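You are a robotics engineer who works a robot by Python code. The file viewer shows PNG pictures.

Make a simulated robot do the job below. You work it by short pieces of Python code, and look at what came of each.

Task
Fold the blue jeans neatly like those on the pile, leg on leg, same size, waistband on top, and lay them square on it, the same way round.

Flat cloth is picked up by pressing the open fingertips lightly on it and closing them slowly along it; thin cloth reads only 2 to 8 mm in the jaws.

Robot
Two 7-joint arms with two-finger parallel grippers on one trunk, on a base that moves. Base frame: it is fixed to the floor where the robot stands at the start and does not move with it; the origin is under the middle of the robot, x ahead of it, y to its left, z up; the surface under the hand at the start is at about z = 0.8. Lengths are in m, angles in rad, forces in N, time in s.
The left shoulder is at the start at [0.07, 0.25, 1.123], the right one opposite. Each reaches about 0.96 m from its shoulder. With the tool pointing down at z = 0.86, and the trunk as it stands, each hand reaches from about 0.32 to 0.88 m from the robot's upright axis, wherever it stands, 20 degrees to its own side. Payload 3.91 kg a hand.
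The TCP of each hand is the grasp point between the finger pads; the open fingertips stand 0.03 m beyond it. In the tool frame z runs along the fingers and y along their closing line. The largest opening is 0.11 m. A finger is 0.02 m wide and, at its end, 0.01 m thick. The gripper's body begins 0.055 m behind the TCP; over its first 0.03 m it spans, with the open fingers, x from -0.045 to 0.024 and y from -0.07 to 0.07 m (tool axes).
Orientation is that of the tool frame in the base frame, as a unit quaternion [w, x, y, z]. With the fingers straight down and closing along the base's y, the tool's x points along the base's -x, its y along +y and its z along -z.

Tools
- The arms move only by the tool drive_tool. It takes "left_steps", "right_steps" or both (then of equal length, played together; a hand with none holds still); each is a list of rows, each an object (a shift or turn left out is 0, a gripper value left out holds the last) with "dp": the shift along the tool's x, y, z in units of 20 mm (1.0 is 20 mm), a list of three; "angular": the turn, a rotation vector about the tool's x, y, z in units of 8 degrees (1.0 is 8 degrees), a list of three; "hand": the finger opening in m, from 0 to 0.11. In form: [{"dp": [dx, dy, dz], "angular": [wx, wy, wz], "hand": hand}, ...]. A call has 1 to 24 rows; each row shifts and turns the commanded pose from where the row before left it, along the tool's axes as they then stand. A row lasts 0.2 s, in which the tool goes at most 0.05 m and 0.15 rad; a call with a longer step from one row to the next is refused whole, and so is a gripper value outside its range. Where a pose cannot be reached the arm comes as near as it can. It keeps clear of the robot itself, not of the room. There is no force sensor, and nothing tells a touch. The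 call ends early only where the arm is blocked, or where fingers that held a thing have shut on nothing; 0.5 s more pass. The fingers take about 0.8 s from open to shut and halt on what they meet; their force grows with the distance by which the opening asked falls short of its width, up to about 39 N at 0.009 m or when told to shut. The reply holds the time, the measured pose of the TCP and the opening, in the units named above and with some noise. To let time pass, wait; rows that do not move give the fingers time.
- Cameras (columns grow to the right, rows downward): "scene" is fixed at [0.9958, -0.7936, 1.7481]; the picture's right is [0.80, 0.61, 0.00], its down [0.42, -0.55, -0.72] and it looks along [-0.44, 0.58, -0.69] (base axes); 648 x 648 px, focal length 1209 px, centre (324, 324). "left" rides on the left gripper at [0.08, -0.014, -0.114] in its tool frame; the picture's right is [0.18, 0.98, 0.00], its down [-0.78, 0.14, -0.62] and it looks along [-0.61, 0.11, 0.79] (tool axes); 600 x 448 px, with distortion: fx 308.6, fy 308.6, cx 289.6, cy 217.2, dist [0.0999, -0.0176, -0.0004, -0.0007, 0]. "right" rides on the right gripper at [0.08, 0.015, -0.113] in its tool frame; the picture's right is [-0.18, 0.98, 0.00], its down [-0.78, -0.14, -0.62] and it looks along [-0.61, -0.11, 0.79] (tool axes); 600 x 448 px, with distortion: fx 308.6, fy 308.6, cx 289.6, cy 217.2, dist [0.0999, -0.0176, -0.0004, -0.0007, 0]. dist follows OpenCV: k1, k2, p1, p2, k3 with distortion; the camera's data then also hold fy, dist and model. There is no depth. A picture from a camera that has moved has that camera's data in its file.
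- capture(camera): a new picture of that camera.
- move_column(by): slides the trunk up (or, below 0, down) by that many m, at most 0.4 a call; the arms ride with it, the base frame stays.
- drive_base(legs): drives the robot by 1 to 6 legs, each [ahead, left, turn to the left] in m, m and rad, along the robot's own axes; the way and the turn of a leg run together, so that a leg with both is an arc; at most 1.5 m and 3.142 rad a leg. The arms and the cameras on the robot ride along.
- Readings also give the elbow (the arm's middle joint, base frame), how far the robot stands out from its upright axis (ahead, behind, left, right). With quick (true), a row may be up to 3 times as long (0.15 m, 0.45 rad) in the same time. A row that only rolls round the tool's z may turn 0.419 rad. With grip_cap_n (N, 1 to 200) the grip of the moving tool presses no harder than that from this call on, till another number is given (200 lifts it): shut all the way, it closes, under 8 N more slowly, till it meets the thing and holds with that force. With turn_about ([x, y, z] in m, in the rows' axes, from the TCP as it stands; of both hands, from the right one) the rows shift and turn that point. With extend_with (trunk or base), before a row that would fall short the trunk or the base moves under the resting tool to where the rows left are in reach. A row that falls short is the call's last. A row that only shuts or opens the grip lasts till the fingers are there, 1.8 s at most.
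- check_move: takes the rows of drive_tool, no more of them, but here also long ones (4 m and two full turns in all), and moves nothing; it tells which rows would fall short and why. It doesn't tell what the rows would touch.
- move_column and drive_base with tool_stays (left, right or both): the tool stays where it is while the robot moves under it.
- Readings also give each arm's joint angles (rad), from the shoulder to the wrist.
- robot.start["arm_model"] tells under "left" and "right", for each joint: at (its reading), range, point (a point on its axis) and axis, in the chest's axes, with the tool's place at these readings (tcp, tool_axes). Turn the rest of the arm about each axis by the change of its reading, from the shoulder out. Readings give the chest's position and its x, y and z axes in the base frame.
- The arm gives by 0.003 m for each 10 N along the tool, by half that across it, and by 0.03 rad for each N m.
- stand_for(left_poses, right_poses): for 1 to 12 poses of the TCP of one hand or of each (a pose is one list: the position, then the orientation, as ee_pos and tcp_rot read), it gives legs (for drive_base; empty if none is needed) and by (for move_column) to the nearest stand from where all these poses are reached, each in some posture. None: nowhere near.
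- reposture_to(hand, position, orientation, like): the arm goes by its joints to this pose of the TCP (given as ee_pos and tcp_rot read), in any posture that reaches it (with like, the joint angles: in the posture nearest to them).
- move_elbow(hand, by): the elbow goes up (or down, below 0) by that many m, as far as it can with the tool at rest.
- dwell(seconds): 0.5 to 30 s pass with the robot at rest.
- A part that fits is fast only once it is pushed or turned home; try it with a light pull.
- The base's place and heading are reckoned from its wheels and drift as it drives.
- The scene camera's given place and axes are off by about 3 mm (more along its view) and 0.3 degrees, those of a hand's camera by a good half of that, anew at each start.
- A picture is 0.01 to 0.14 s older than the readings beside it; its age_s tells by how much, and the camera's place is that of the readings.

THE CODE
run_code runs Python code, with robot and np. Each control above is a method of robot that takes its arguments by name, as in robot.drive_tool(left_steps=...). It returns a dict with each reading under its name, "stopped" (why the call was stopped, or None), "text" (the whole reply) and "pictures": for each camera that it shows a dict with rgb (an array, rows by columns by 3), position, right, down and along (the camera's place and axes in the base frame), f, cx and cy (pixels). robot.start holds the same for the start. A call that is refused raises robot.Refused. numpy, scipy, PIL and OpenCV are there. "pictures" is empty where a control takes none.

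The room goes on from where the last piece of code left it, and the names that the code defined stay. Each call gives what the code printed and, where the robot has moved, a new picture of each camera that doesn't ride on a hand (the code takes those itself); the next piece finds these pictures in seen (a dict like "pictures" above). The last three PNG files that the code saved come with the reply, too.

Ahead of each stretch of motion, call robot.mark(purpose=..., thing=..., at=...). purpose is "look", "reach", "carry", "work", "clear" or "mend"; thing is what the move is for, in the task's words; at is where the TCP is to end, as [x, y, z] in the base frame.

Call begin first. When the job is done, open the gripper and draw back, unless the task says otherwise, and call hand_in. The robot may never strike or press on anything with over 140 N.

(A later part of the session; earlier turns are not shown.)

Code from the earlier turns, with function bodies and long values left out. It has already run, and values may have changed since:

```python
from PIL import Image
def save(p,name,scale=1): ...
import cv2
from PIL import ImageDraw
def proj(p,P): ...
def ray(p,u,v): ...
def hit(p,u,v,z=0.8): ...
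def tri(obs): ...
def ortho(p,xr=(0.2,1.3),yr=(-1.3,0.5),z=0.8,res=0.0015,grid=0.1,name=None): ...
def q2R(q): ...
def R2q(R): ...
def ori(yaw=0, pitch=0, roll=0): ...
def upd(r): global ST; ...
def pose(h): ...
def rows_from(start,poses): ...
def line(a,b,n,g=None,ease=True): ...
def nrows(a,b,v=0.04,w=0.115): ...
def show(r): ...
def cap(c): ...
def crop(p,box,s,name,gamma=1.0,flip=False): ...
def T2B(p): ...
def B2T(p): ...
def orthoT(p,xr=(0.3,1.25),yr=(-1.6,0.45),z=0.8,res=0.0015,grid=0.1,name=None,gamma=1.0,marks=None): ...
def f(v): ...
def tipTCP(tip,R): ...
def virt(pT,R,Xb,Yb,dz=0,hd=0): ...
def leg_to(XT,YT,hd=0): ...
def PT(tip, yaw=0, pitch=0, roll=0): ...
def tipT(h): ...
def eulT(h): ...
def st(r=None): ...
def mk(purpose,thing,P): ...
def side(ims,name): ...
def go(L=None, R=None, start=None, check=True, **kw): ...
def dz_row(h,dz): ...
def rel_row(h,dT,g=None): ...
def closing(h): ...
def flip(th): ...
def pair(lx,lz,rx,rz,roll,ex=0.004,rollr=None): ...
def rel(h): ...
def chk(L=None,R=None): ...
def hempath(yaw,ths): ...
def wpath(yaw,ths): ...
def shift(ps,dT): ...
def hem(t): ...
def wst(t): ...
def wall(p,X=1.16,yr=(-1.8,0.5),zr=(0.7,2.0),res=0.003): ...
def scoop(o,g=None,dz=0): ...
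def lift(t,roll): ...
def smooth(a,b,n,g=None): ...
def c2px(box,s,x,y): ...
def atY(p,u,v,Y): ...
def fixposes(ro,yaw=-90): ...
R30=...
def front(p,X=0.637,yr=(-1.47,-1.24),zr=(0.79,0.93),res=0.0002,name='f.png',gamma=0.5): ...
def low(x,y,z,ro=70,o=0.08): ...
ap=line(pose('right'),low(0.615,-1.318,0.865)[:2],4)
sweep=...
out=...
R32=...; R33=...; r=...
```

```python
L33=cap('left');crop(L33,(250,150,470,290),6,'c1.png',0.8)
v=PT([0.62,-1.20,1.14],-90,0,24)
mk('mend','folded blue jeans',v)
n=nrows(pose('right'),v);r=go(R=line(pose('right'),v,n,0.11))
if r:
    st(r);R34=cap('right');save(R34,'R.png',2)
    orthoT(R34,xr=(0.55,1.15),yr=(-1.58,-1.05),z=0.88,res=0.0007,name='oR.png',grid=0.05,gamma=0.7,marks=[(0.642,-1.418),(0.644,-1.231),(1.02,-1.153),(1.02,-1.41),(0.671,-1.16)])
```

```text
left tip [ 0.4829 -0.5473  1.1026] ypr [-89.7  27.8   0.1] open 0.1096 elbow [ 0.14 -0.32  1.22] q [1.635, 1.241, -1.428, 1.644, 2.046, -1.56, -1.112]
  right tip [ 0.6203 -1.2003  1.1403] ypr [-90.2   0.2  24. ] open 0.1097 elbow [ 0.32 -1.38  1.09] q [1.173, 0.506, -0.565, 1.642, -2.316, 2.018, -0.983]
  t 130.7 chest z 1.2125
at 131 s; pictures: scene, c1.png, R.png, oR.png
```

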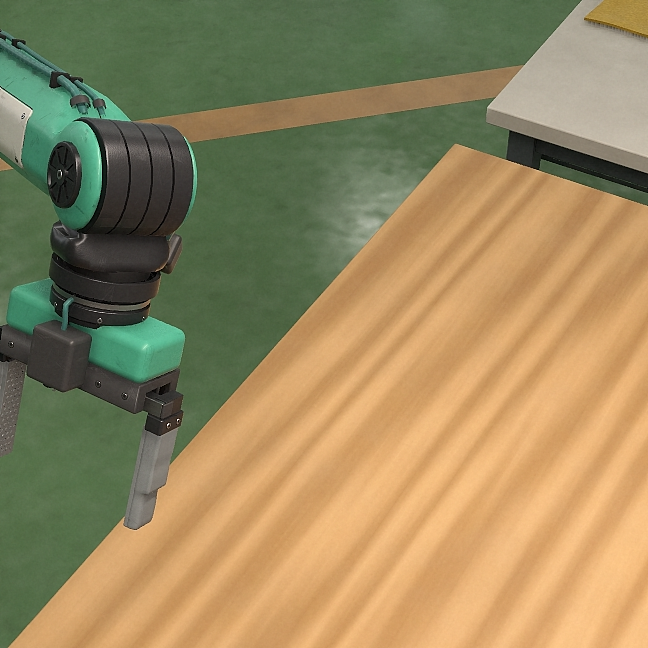

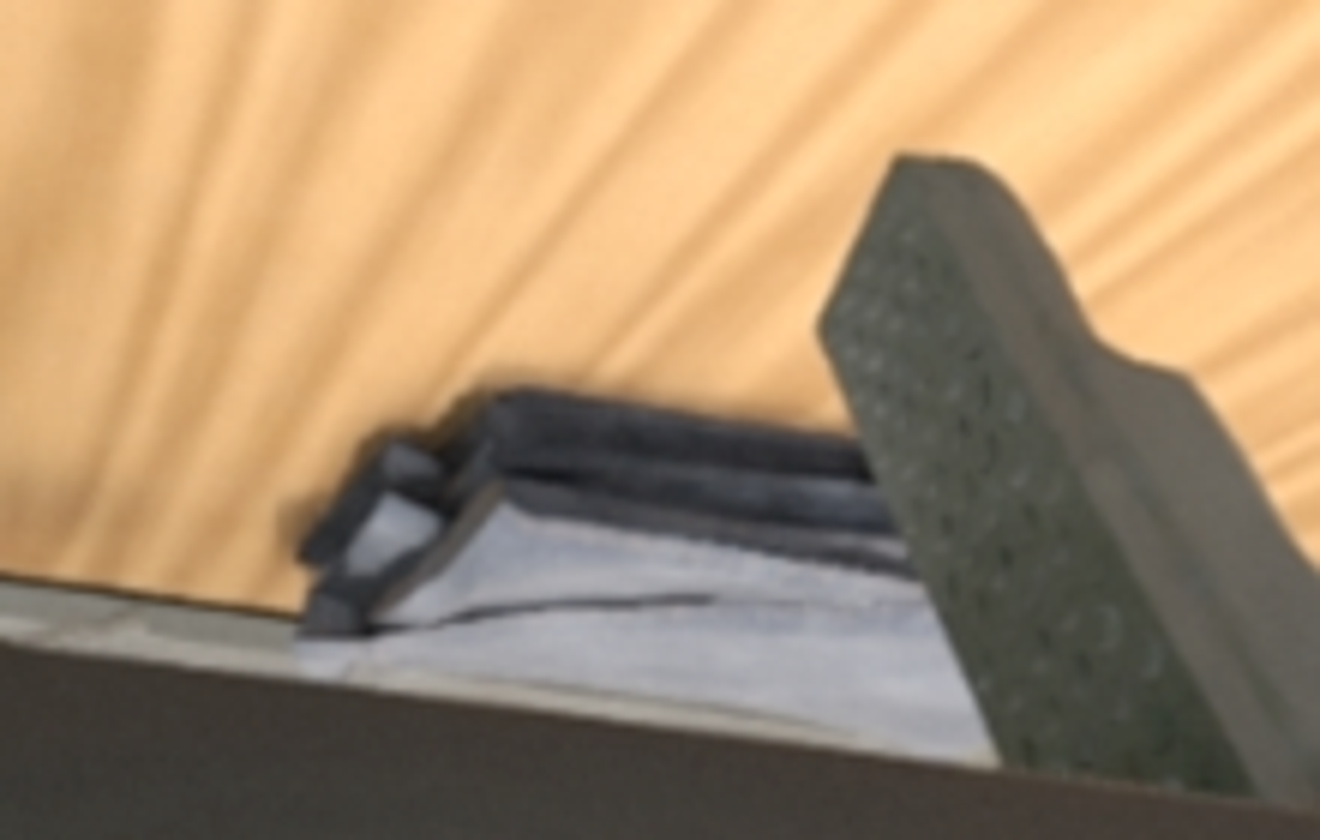

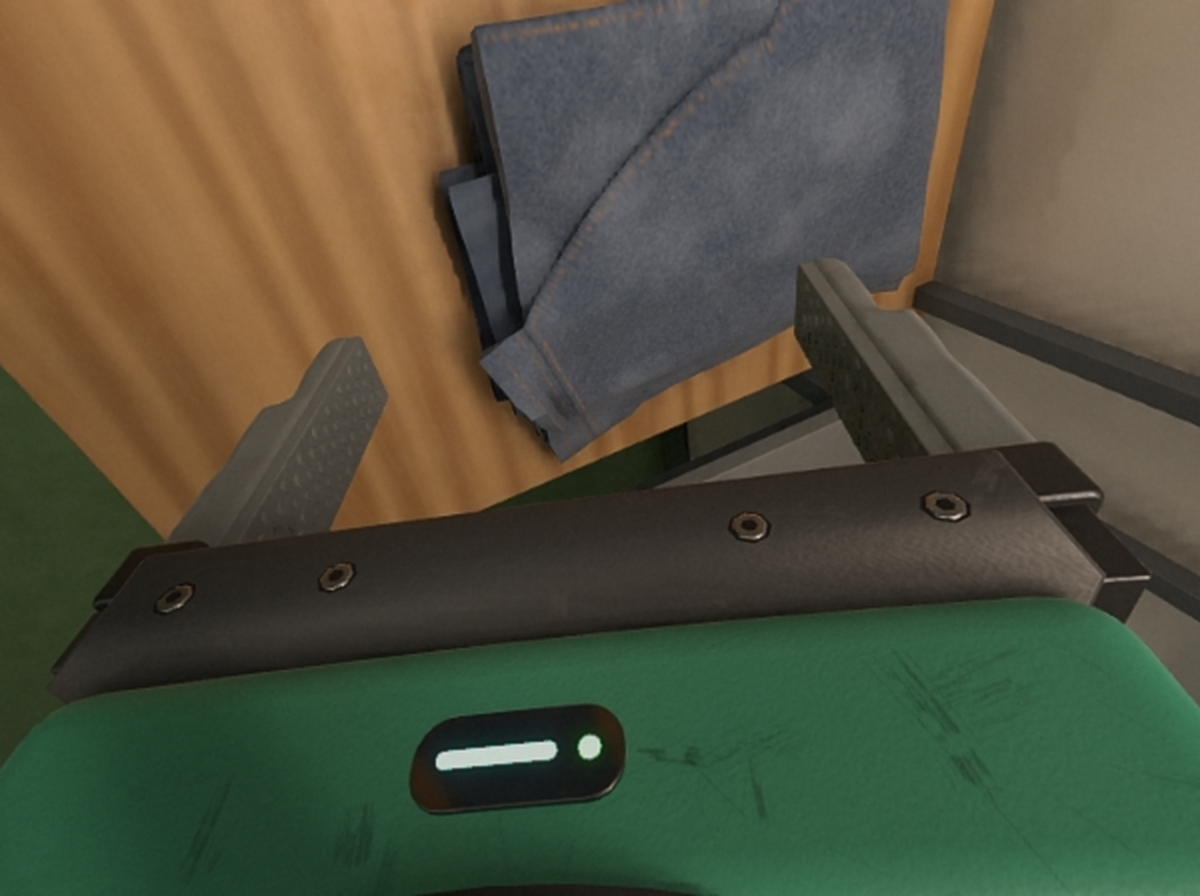

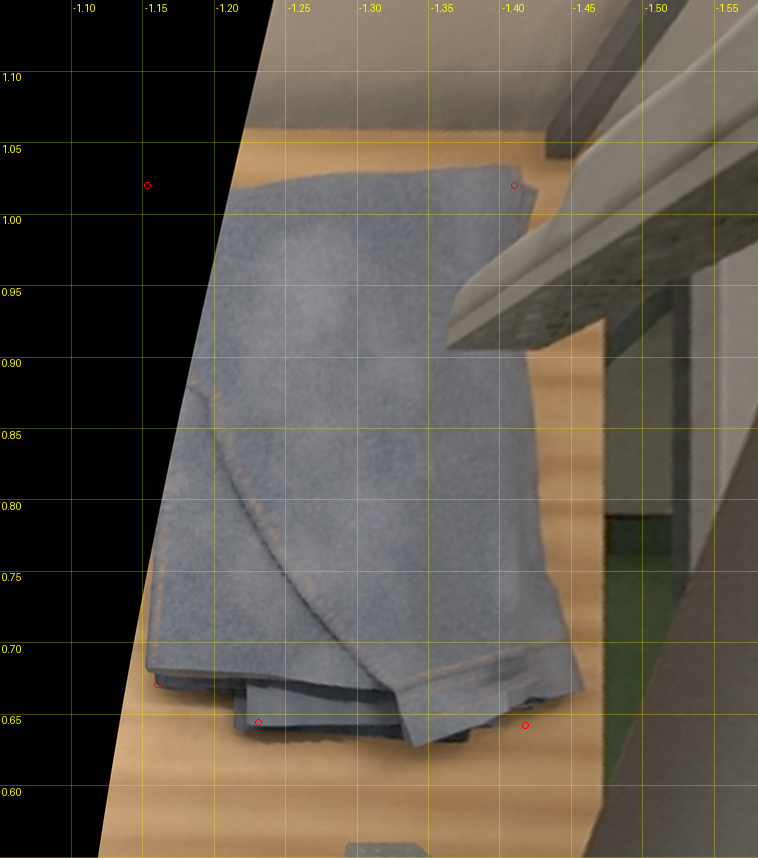

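```python
X,e=tri([(R33,545/2,183/2),(R34,481/2,362/2)]);print('top corner',B2T(X).round(3),np.round(e,4))
X,e=tri([(R33,597/2,322/2),(R32,376/2,152/2)]);print('top crimp',B2T(X).round(3),np.round(e,4))
X,e=tri([(R33,492/2,402/2),(R32,262/2,372/2)]);print('hanging end',B2T(X).round(3),np.round(e,4))
X,e=tri([(R33,513/2,368/2),(R32,232/2,284/2)]);print('pile top loop',B2T(X).round(3),np.round(e,4))
for Xq in (0.63,0.64,0.65):
    o=B2T(R33['position']);d=B2T(ray(R33,481/2,212/2));P=o+d*(Xq-o[0])/d[0];print('bottom corner',P.round(3),(2*proj(R34,T2B(P))[:2]).round())
crop(R34,(215,130,335,240),9,'c2.png',0.5)
def lowy(x,y,z,dy=0,ro=70,o=0.06,g=None):
    R=ori(-90+dy,0,ro);c=np.array([x,y,z])+o/2*R.apply([0,1,0]);return PT(c,-90+dy,0,ro)+(g,)
print(ori(-90,0,70).apply([0,1,0]))
pre=lowy(0.615,-1.404,0.868,18)
mid=PT([0.57,-1.35,1.0],-80,0,50)+(None,)
chk(R=[mid,pre,lowy(0.669,-1.385,0.866,18),lowy(0.668,-1.385,0.88,18,o=0.006),lowy(0.658,-1.33,0.882,9,o=0.006),lowy(0.66,-1.275,0.882,0,o=0.006),lowy(0.60,-1.275,0.875,0,o=0.06),PT([0.56,-1.27,1.0],-90,0,50)+(None,),PT([0.60,-1.17,1.14],-90,0,28)+(None,)])
```

```text
top corner [ 0.628 -1.339  0.888] [0.0018 0.0018]
top crimp [ 0.656 -1.407  0.885] [0.0001 0.0001]
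hanging end [ 0.667 -1.468  0.805] [0.0005 0.0005]
pile top loop [ 0.648 -1.43   0.841] [0.0003 0.0003]
bottom corner [ 0.63  -1.35   0.859] [478. 360.]
bottom corner [ 0.64  -1.354  0.852] [488. 355.]
bottom corner [ 0.65  -1.357  0.845] [499. 351.]
[3.42020143e-01 5.55111512e-17 9.39692621e-01]
right hand would fall short: row 6, 7, 8, 9 (row 6: joint 5 at its end (1 is at the shoulder); short by 0.005 m and 0.017 rad; another posture of the arm reaches the last pose; with extend_with the robot looks for a place from which the rows are in reach)
at 131 s; pictures: scene, c2.png
```

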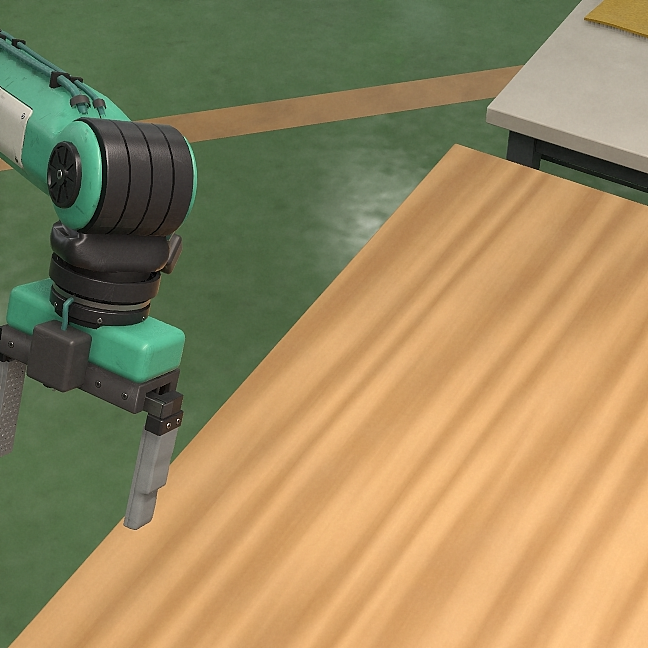

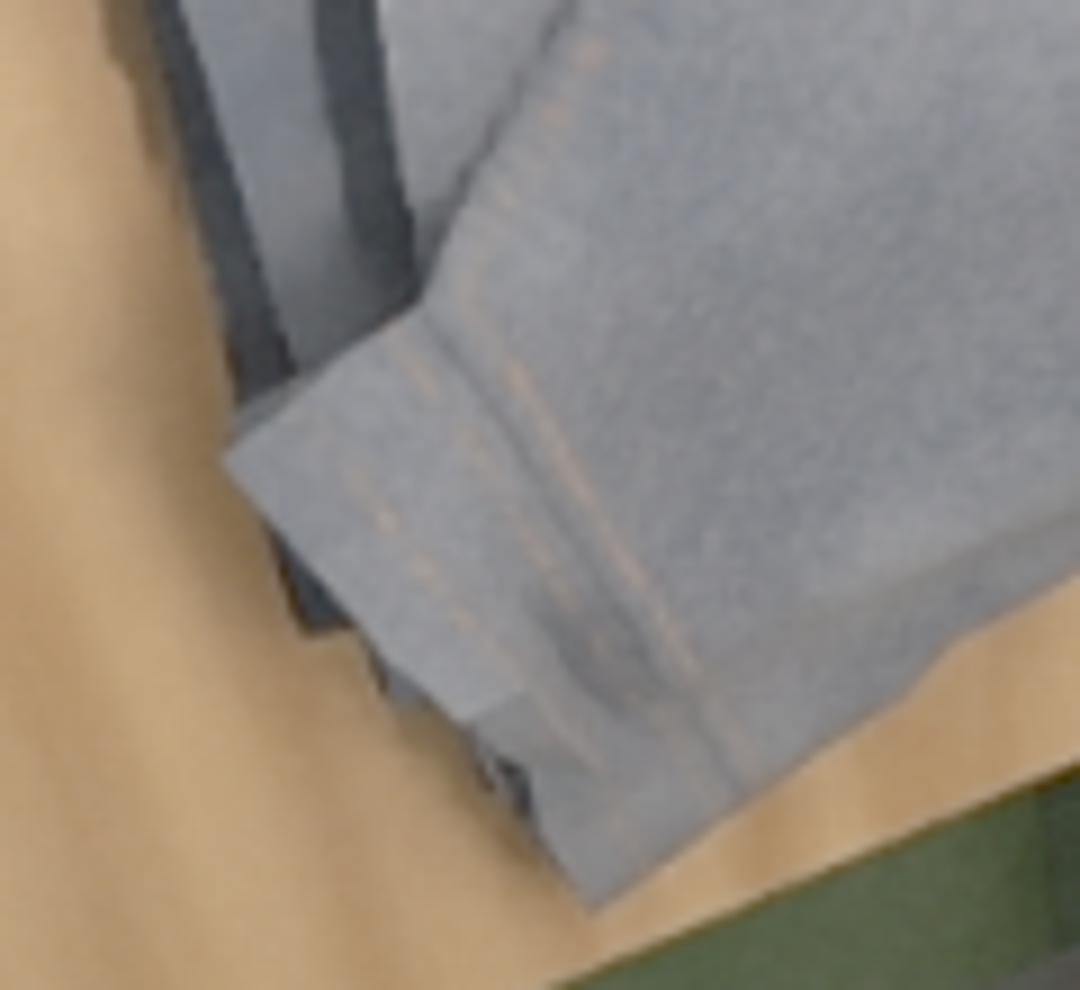

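```python
def mendpath(ro,dy0):
    return [PT([0.57,-1.35,1.0],-90+dy0/2,0,50)+(None,),lowy(0.615,-1.404,0.868,dy0,ro),lowy(0.669,-1.385,0.866,dy0,ro),lowy(0.668,-1.385,0.88,dy0,ro,o=0.006),lowy(0.658,-1.33,0.882,dy0-9,ro,o=0.006),lowy(0.66,-1.275,0.882,dy0-18,ro,o=0.006),lowy(0.60,-1.275,0.875,dy0-18,ro,o=0.06),PT([0.56,-1.27,1.0],-90,0,55)+(None,),PT([0.58,-1.19,1.12],-90,0,35)+(None,)]
for d in ([0,0,0],[0,0.08,0],[0,0.14,0]):
  for ro,dy0 in ((70,18),(62,18),(70,10),(64,10)):
    c=robot.check_move(right_steps=rows_from(pose('right'),shift(mendpath(ro,dy0),d)));print(d,ro,dy0,c['text'][:130])
```

```text
[0, 0, 0] 70 18 right hand would fall short: row 6, 7, 8, 9 (row 6: joint 5 at its end (1 is at the shoulder); short by 0.005 m and 0.017 rad; ano
[0, 0, 0] 62 18 right hand would fall short: row 6, 7, 8 (row 6: joint 5 at its end (1 is at the shoulder); short by 0.01 m and 0.035 rad; another
[0, 0, 0] 70 10 right hand would fall short: row 6, 7, 8, 9 (row 6: joint 5 at its end (1 is at the shoulder); short by 0.037 m and 0.105 rad; ano
[0, 0, 0] 64 10 right hand would fall short: row 6, 7, 8 (row 6: joint 5 at its end (1 is at the shoulder); short by 0.047 m and 0.14 rad; another
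[0, 0.08, 0] 70 18 every row is in reach
[0, 0.08, 0] 62 18 every row is in reach
[0, 0.08, 0] 70 10 right hand would fall short: row 6, 7, 8, 9 (row 6: joint 5 at its end (1 is at the shoulder); short by 0.008 m and 0.017 rad; ano
[0, 0.08, 0] 64 10 right hand would fall short: row 6, 7 (row 6: joint 5 at its end (1 is at the shoulder); short by 0.017 m and 0.052 rad; another p
[0, 0.14, 0] 70 18 every row is in reach
[0, 0.14, 0] 62 18 every row is in reach
[0, 0.14, 0] 70 10 every row is in reach
[0, 0.14, 0] 64 10 every row is in reach
at 131 s; pictures: scene
```

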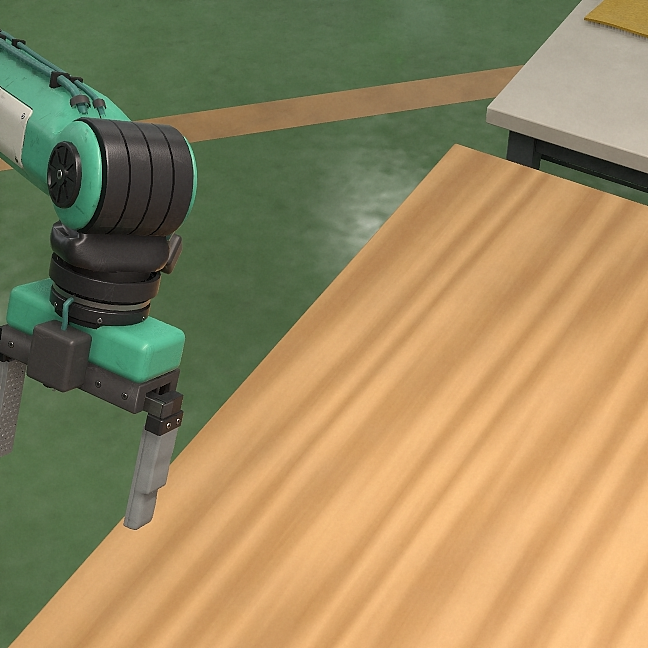

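```python
for ro,dy0 in ((70,26),(70,32),(66,28)):
    c=robot.check_move(right_steps=rows_from(pose('right'),mendpath(ro,dy0)[:-2]+[PT([0.57,-1.29,1.0],-90+dy0-18,0,55)+(None,),PT([0.60,-1.20,1.13],-90+dy0-22,0,30)+(None,)]));print(ro,dy0,c['text'][:130])
```

```text
70 26 every row is in reach
70 32 every row is in reach
66 28 every row is in reach
at 131 s; pictures: scene
```

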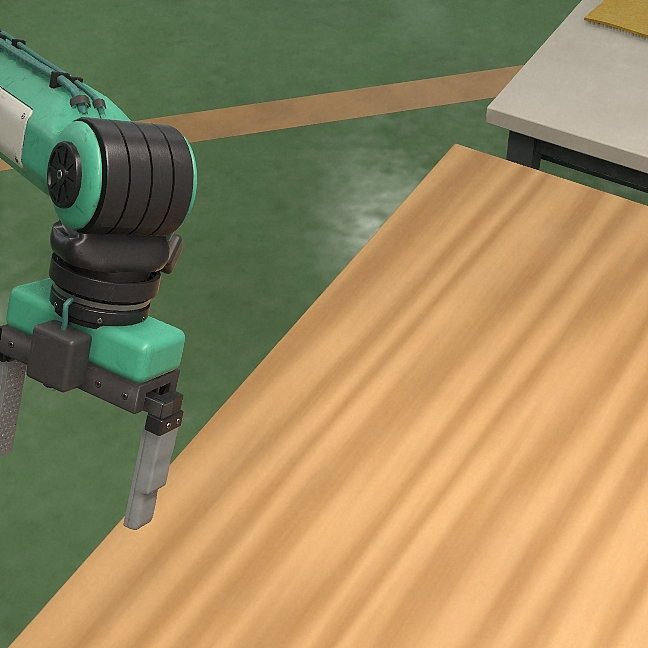

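```python
DY=28
pre=lowy(0.618,-1.412,0.862,DY,o=0.07)
mk('mend','waistband of the blue jeans',lowy(0.669,-1.385,0.862,DY))
mid=PT([0.58,-1.36,0.985],-90+DY*0.6,0,54)
a=line(pose('right'),mid,7,0.07,ease=False)+line(mid,pre[:2],5,0.07)
r=go(R=a)
if r:
    st(r);R35=cap('right');save(R35,'R.png',2);crop(R35,(150,30,420,260),4,'c1.png',0.5)
```

```text
left tip [ 0.483  -0.5482  1.1029] ypr [-89.7  27.8   0.1] open 0.1096 elbow [ 0.14 -0.32  1.22] q [1.635, 1.239, -1.428, 1.641, 2.046, -1.562, -1.112]
  right tip [ 0.6284 -1.4054  0.8932] ypr [-62.   -0.2  70.1] open 0.0697 elbow [ 0.07 -1.5   0.97] q [0.265, 0.888, -0.206, 1.45, -1.384, 0.586, -2.496]
  t 133.5 chest z 1.2121
at 133 s; pictures: scene, R.png, c1.png
```

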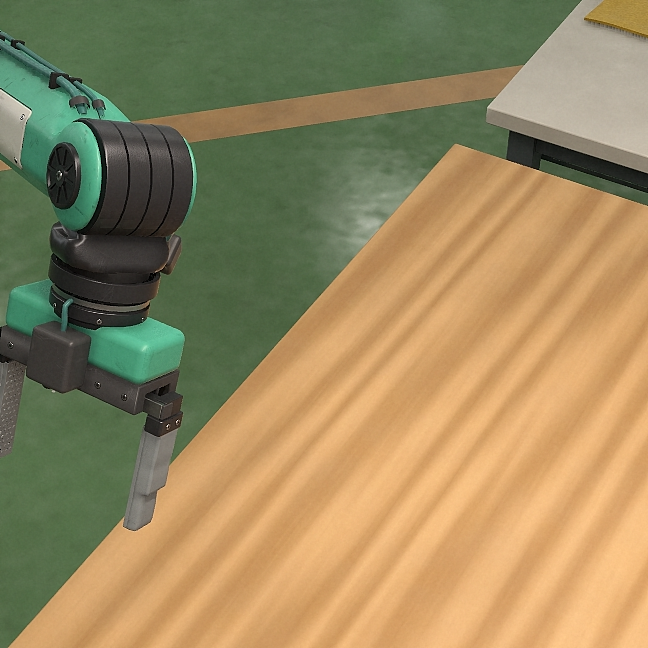

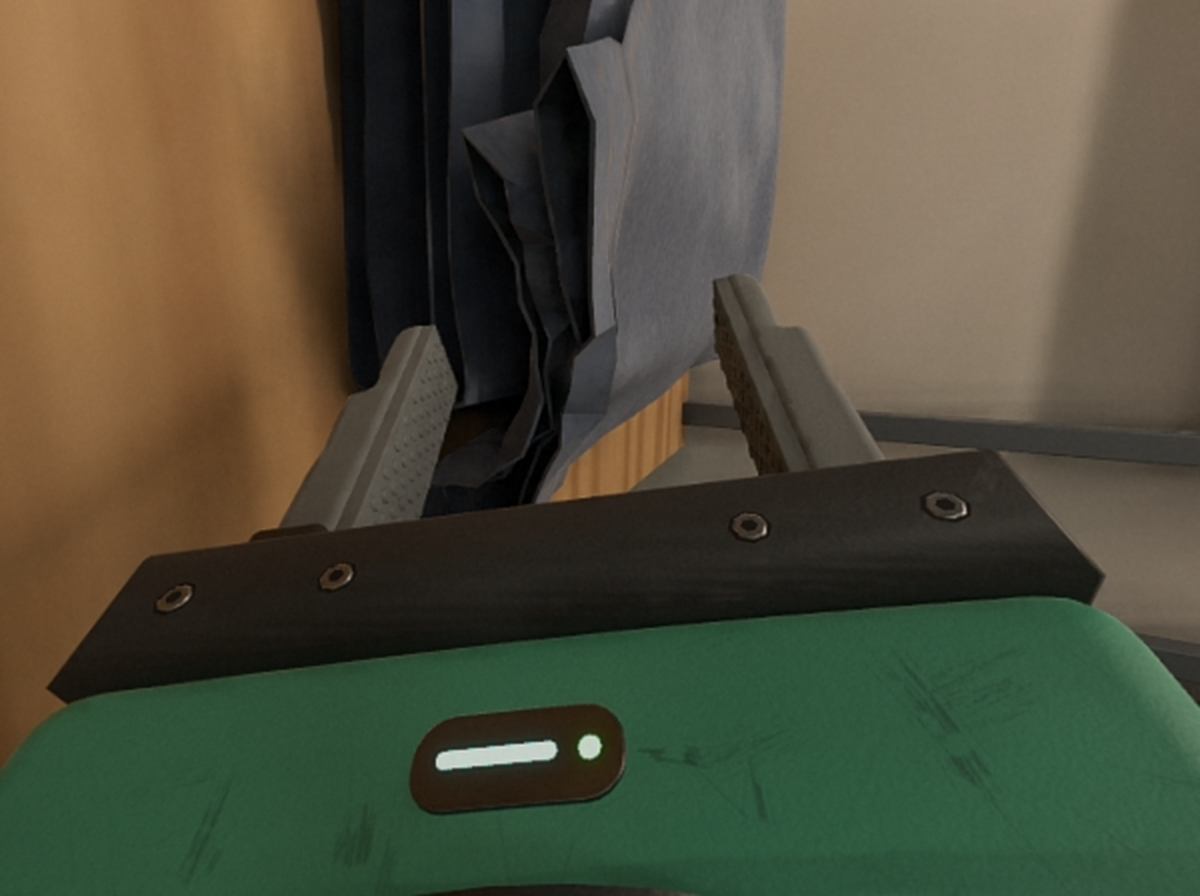

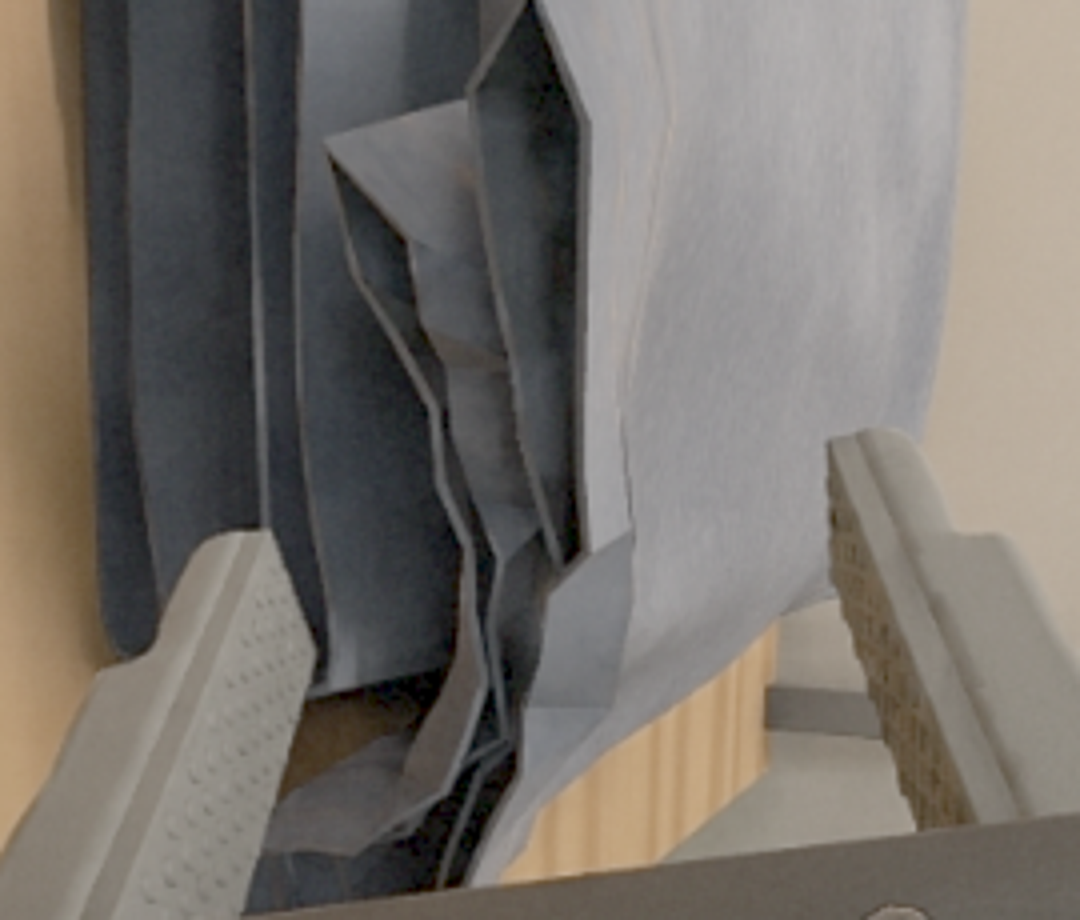

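```python
for nm,a,b in (('top corner',(545,183),(569,50)),('bottom corner',(481,212),(463,131)),('top crimp',(597,322),(588,340)),('inner corner',(532,203),(535,107))):
    X,e=tri([(R33,a[0]/2,a[1]/2),(R35,b[0]/2,b[1]/2)]);print(nm,B2T(X).round(3),np.round(e,4))
# bottom layer's edge: rays of R35 cut with the near-vertical sheet through the edge seen in R33
bx=(150,30,420,260)
e33=np.array([(481,212),(490,232),(505,245),(528,262),(534,275),(541,297),(555,325)])/2
for c in [(355,277),(432,405),(440,490),(468,548),(463,600)]:
    u,v=c2px(bx,4,*c);o=R35['position'];d=ray(R35,u,v);best=None
    for t in np.arange(0.10,0.24,0.0005):
        P=o+d*t;q=proj(R33,P)[:2]
        for i in range(len(e33)-1):
            A,B=e33[i],e33[i+1];s=np.clip((q-A)@(B-A)/((B-A)@(B-A)),0,1);dist=np.linalg.norm(q-A-s*(B-A))
            if best is None or dist<best[0]: best=(dist,P)
    print(c,round(best[0],2),B2T(best[1]).round(3))
for c in [(298,250),(305,480),(325,640)]:
    u,v=c2px(bx,4,*c);o=B2T(R35['position']);d=B2T(ray(R35,u,v));print('pile edge',(o+d*(0.646-o[0])/d[0]).round(3))
crop(R33,(220,60,330,230),6,'c2.png',0.5)
```

```text
top corner [ 0.625 -1.339  0.891] [0.0007 0.0007]
bottom corner [ 0.634 -1.351  0.857] [0.0002 0.0002]
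top crimp [ 0.655 -1.407  0.885] [0.0001 0.0001]
inner corner [ 0.633 -1.348  0.88 ] [0.0001 0.0001]
(355, 277) 0.09 [ 0.644 -1.366  0.855]
(432, 405) 0.03 [ 0.646 -1.384  0.866]
(440, 490) 0.01 [ 0.65  -1.396  0.864]
(468, 548) 1.35 [ 0.647 -1.405  0.87 ]
(463, 600) 1.94 [ 0.663 -1.414  0.861]
pile edge [ 0.646 -1.362  0.844]
pile edge [ 0.646 -1.395  0.843]
pile edge [ 0.646 -1.42   0.845]
at 133 s; pictures: c2.png
```

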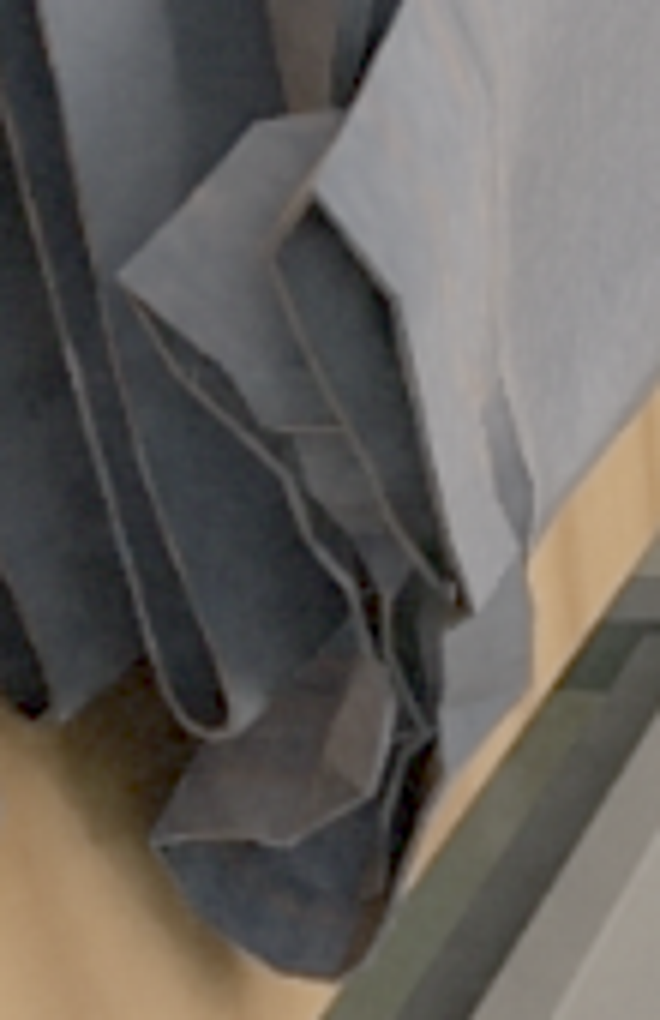

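```python
seq=[lowy(0.632,-1.406,0.860,DY,o=0.07),lowy(0.648,-1.398,0.859,DY,o=0.07),lowy(0.662,-1.391,0.859,DY,o=0.07),lowy(0.672,-1.386,0.860,DY,o=0.07)]
po=0.07
for o,z in ((0.058,0.863),(0.046,0.867),(0.034,0.871),(0.022,0.875),(0.013,0.878)):
    seq.append(lowy(0.672,-1.386,z,DY,o=o,g=(o+po)/2));po=o
seq+=[lowy(0.672,-1.386,0.881,DY,o=0.006,g=0.0),lowy(0.672,-1.386,0.882,DY,o=0.006,g=0.0)]
r=go(R=seq,grip_cap_n=22)
if r:
    st(r);R36=cap('right');save(R36,'R.png',2)
```

```text
left tip [ 0.4828 -0.5479  1.1029] ypr [-89.7  27.8   0.1] open 0.1096 elbow [ 0.14 -0.32  1.22] q [1.635, 1.239, -1.428, 1.641, 2.046, -1.562, -1.112]
  right tip [ 0.6737 -1.3851  0.8852] ypr [-62.2  -0.1  70. ] open 0.023 elbow [ 0.12 -1.48  0.96] q [0.414, 0.805, -0.297, 1.333, -1.449, 0.593, -2.491]
  t 136.1 chest z 1.212
at 136 s; pictures: scene, R.png
```

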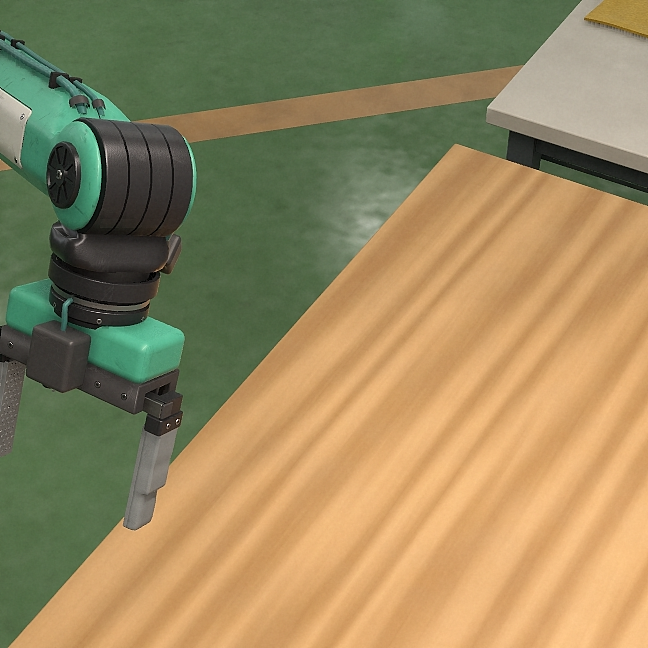

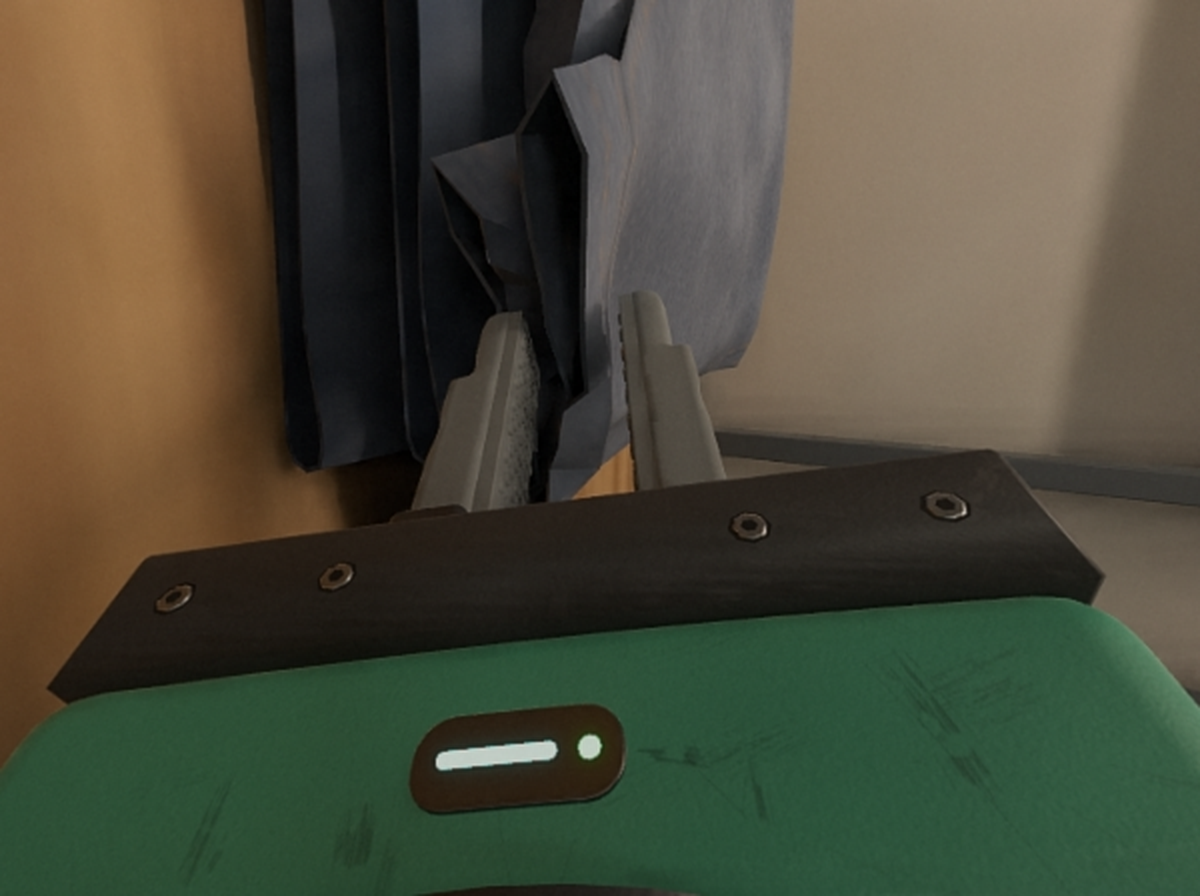

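```python
R37=cap('right');crop(R37,(190,20,390,270),4,'c1.png',0.5)
for nm,P in (('top corner',[0.625,-1.339,0.891]),('bottom corner',[0.634,-1.351,0.857]),('top crimp',[0.655,-1.407,0.885]),('bottom edge',[0.646,-1.384,0.866]),('bottom edge2',[0.65,-1.396,0.864]),('pile loop',[0.648,-1.43,0.841])):
    print(nm,(2*proj(R37,T2B(P))[:2]).round())
P,R=pose('right')
for dz in (0.03,0.02,0.01,0.0): print(dz,[(2*proj(R37,P+R.apply([sx*0.01,-0.0115,dz]))[:2]).round() for sx in (1,-1)])
print(R37['age_s'])
```

```text
top corner [499.  78.]
bottom corner [379. 179.]
top crimp [548. 435.]
bottom edge [457. 339.]
bottom edge2 [462. 388.]
pile loop [388. 511.]
0.03 [array([527., 313.]), array([544., 378.])]
0.02 [array([524., 332.]), array([542., 398.])]
0.01 [array([521., 353.]), array([540., 421.])]
0.0 [array([517., 376.]), array([538., 446.])]
0.073
at 137 s; pictures: c1.png
```

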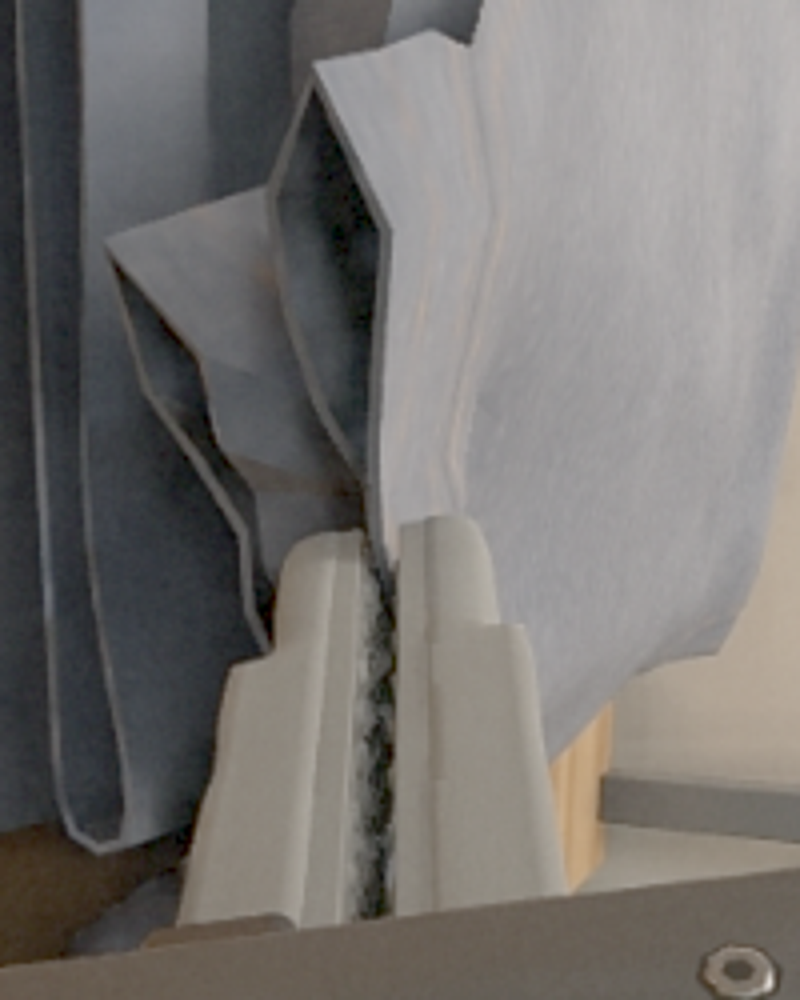

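```python
u=np.array([np.cos(np.radians(DY)),np.sin(np.radians(DY))])
def along(s,z,o,g=None,side=0.0):
    p=np.array([0.672,-1.386])+s*u+side*np.array([-u[1],u[0]]);return lowy(p[0],p[1],z,DY,o=o,g=g)
seq=[along(-0.008,0.882,0.006),along(-0.019,0.881,0.006),along(-0.029,0.880,0.006),along(-0.031,0.880,0.006)]
r=go(R=seq,grip_cap_n=200);st(r);R38=cap('right');crop(R38,(190,20,390,270),4,'c1.png',0.5)
for nm,P in (('top corner',[0.625,-1.339,0.891]),('bottom corner',[0.634,-1.351,0.857])):
    print(nm,((proj(R38,T2B(P))[:2]-[190,20])*4).round())
```

```text
left tip [ 0.4832 -0.5479  1.1027] ypr [-89.5  27.8   0. ] open 0.1096 elbow [ 0.14 -0.32  1.22] q [1.635, 1.239, -1.428, 1.641, 2.046, -1.562, -1.112]
  right tip [ 0.6455 -1.4002  0.8825] ypr [-61.7  -0.2  70.1] open 0.003 elbow [ 0.09 -1.49  0.96] q [0.321, 0.848, -0.237, 1.388, -1.386, 0.597, -2.532]
  t 138.3 chest z 1.212
top corner [396.  -9.]
bottom corner [164. 182.]
at 138 s; pictures: scene, c1.png
```

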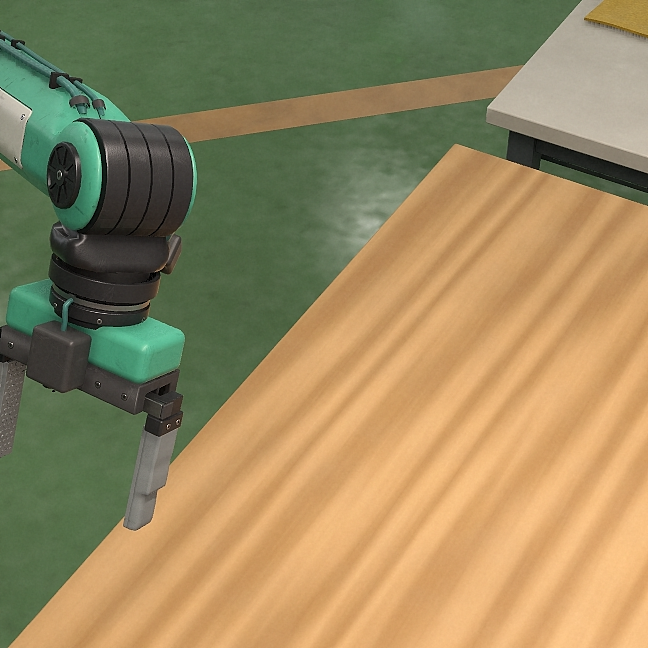

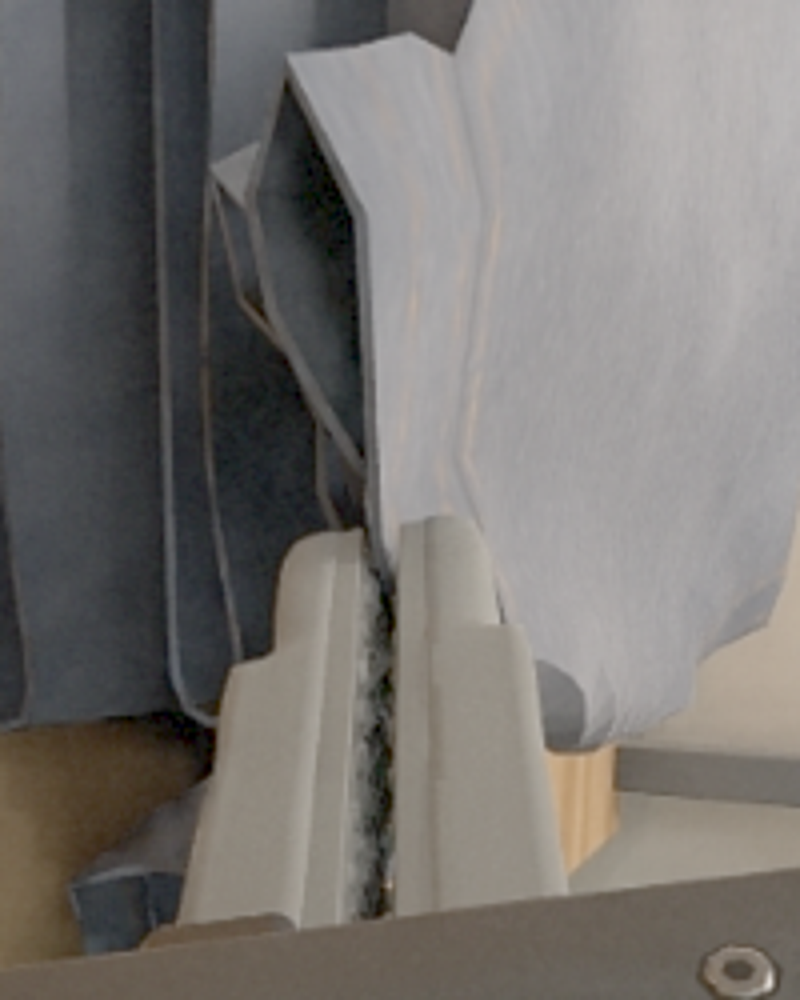

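```python
bx=(190,20,390,270)
for z in (0.855,0.862): print('bottom corner',B2T(hit(R38,*c2px(bx,4,212,168),z)).round(3),'edge',B2T(hit(R38,*c2px(bx,4,320,490),z+0.008)).round(3))
seq=[along(-0.022,0.882,0.006),along(-0.016,0.883,0.006),along(-0.016,0.882,0.012,g=0.02),along(-0.022,0.880,0.022,g=0.03),along(-0.036,0.876,0.036,g=0.045),along(-0.048,0.868,0.05,g=0.06),along(-0.052,0.860,0.065,g=0.07),along(-0.052,0.857,0.07,g=0.07)]
r=go(R=seq);st(r);R39=cap('right');crop(R39,(150,10,420,260),4,'c1.png',0.5)
```

```text
bottom corner [ 0.649 -1.346  0.855] edge [ 0.663 -1.385  0.863]
bottom corner [ 0.637 -1.349  0.862] edge [ 0.648 -1.386  0.87 ]
  left tip [ 0.4829 -0.5481  1.1028] ypr [-89.7  27.8   0.1] open 0.1096 elbow [ 0.14 -0.32  1.23] q [1.635, 1.239, -1.428, 1.641, 2.046, -1.562, -1.112]
  right tip [ 0.6363 -1.4044  0.8903] ypr [-62.1   0.1  69.6] open 0.07 elbow [ 0.08 -1.5   0.97] q [0.295, 0.883, -0.232, 1.428, -1.393, 0.583, -2.494]
  t 140.6 chest z 1.212
at 141 s; pictures: scene, c1.png
```

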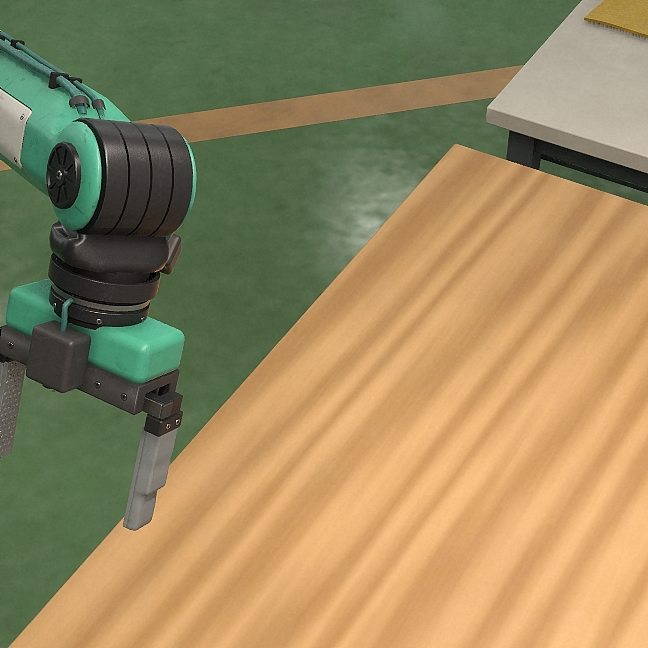

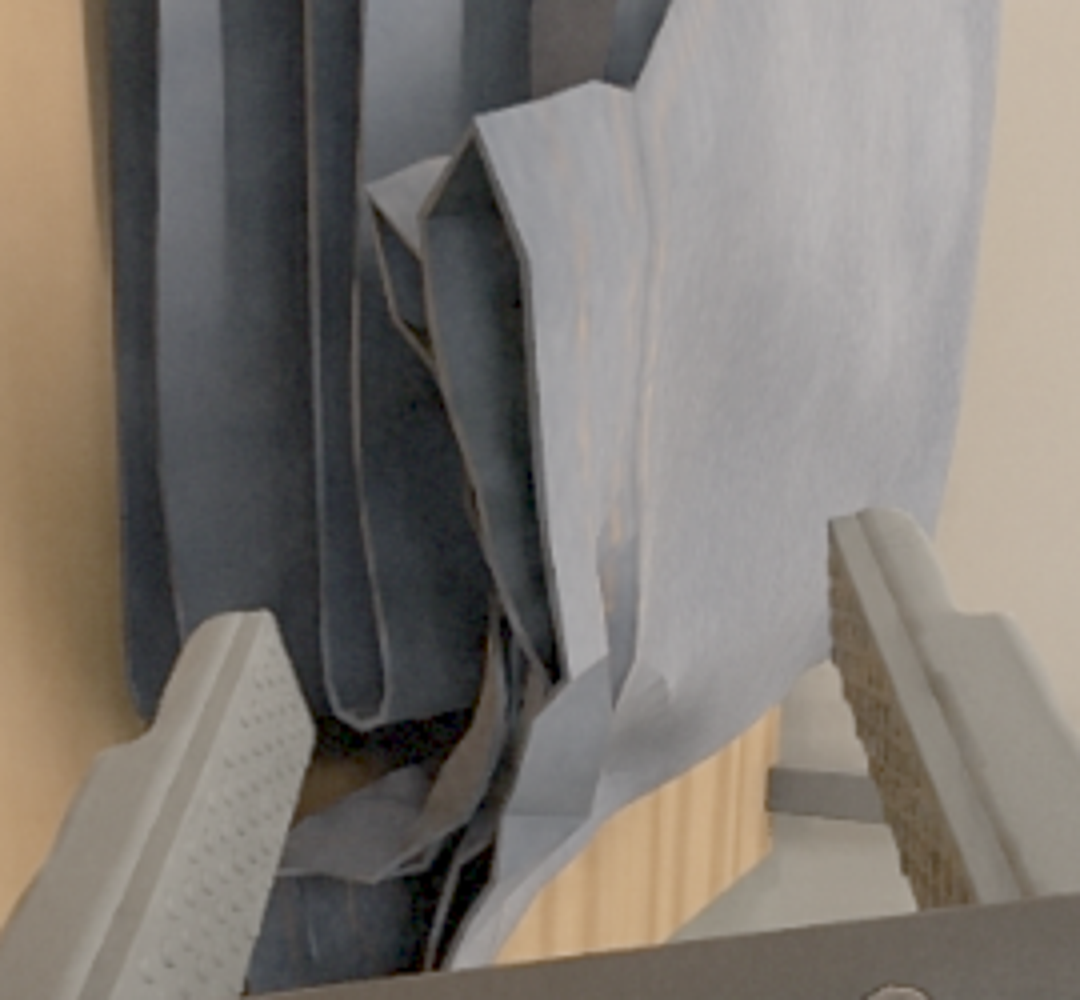

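```python
bx=(150,10,420,260)
def atX(p,u,v,X):
    o=B2T(p['position']);d=B2T(ray(p,u,v));return (o+d*(X-o[0])/d[0]).round(3)
for nm,c in (('pile top edge',(357,400)),('pile top edge',(378,600)),('pile loop',(360,728)),('lower pile loop',(145,725)),('bottom corner',(367,188)),('bottom edge',(470,500)),('bottom edge',(492,620)),('top corner',(476,118)),('top crimp',(563,680))):
    print(nm,[atX(R39,*c2px(bx,4,*c),X) for X in (0.635,0.648,0.66)])
print('R35 lower pile loop',atX(R35,*c2px((150,30),4,125,658),0.641),'R33',atX(R33,452/2,362/2,0.641))
X,e=tri([(R38,*c2px((190,20),4,205,722)),(R39,*c2px(bx,4,360,728))]);print('pile loop stereo',B2T(X).round(3),e)
```

```text
pile top edge [array([ 0.635, -1.374,  0.862]), array([ 0.648, -1.372,  0.854]), array([ 0.66 , -1.37 ,  0.846])]
pile top edge [array([ 0.635, -1.399,  0.864]), array([ 0.648, -1.4  ,  0.856]), array([ 0.66 , -1.4  ,  0.849])]
pile loop [array([ 0.635, -1.417,  0.86 ]), array([ 0.648, -1.419,  0.852]), array([ 0.66 , -1.421,  0.845])]
lower pile loop [array([ 0.635, -1.419,  0.822]), array([ 0.648, -1.421,  0.811]), array([ 0.66 , -1.423,  0.801])]
bottom corner [array([ 0.635, -1.349,  0.864]), array([ 0.648, -1.345,  0.857]), array([ 0.66 , -1.341,  0.849])]
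bottom edge [array([ 0.635, -1.386,  0.878]), array([ 0.648, -1.386,  0.872]), array([ 0.66 , -1.385,  0.866])]
bottom edge [array([ 0.635, -1.402,  0.881]), array([ 0.648, -1.402,  0.875]), array([ 0.66 , -1.403,  0.869])]
top corner [array([ 0.635, -1.343,  0.88 ]), array([ 0.648, -1.338,  0.873]), array([ 0.66 , -1.334,  0.867])]
top crimp [array([ 0.635, -1.409,  0.891]), array([ 0.648, -1.411,  0.886]), array([ 0.66 , -1.412,  0.881])]
R35 lower pile loop [ 0.641 -1.424  0.809] R33 [ 0.641 -1.425  0.811]
pile loop stereo [ 0.695 -1.426  0.823] [np.float64(0.0003689903183576398), np.float64(0.00036899031835765803)]
at 141 s; pictures: none, as the robot has not moved
```

```python
L39=cap('left')
def cr(p,box,s,g=0.6): 
    im=Image.fromarray(((np.asarray(p['rgb'])/255.)**g*255).astype(np.uint8)).crop(box);return im.resize((im.width*s,im.height*s),Image.BICUBIC)
a=cr(L33,(285,205,425,280),9);b=cr(L39,(285,205,425,280),9)
o=Image.new('RGB',(a.width,a.height*2));o.paste(a,(0,0));o.paste(b,(0,a.height));o.save('c1.png')
side([cr(R35,(150,0,420,270),3,0.5),cr(R39,(150,0,420,270),3,0.5)],'c2.png')
for p in (R35,R39):
    print(B2T(p['position']).round(4))
```

```text
[ 0.4759 -1.3971  0.9562]
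[ 0.4839 -1.3952  0.954 ]
at 141 s; pictures: c1.png, c2.png
```

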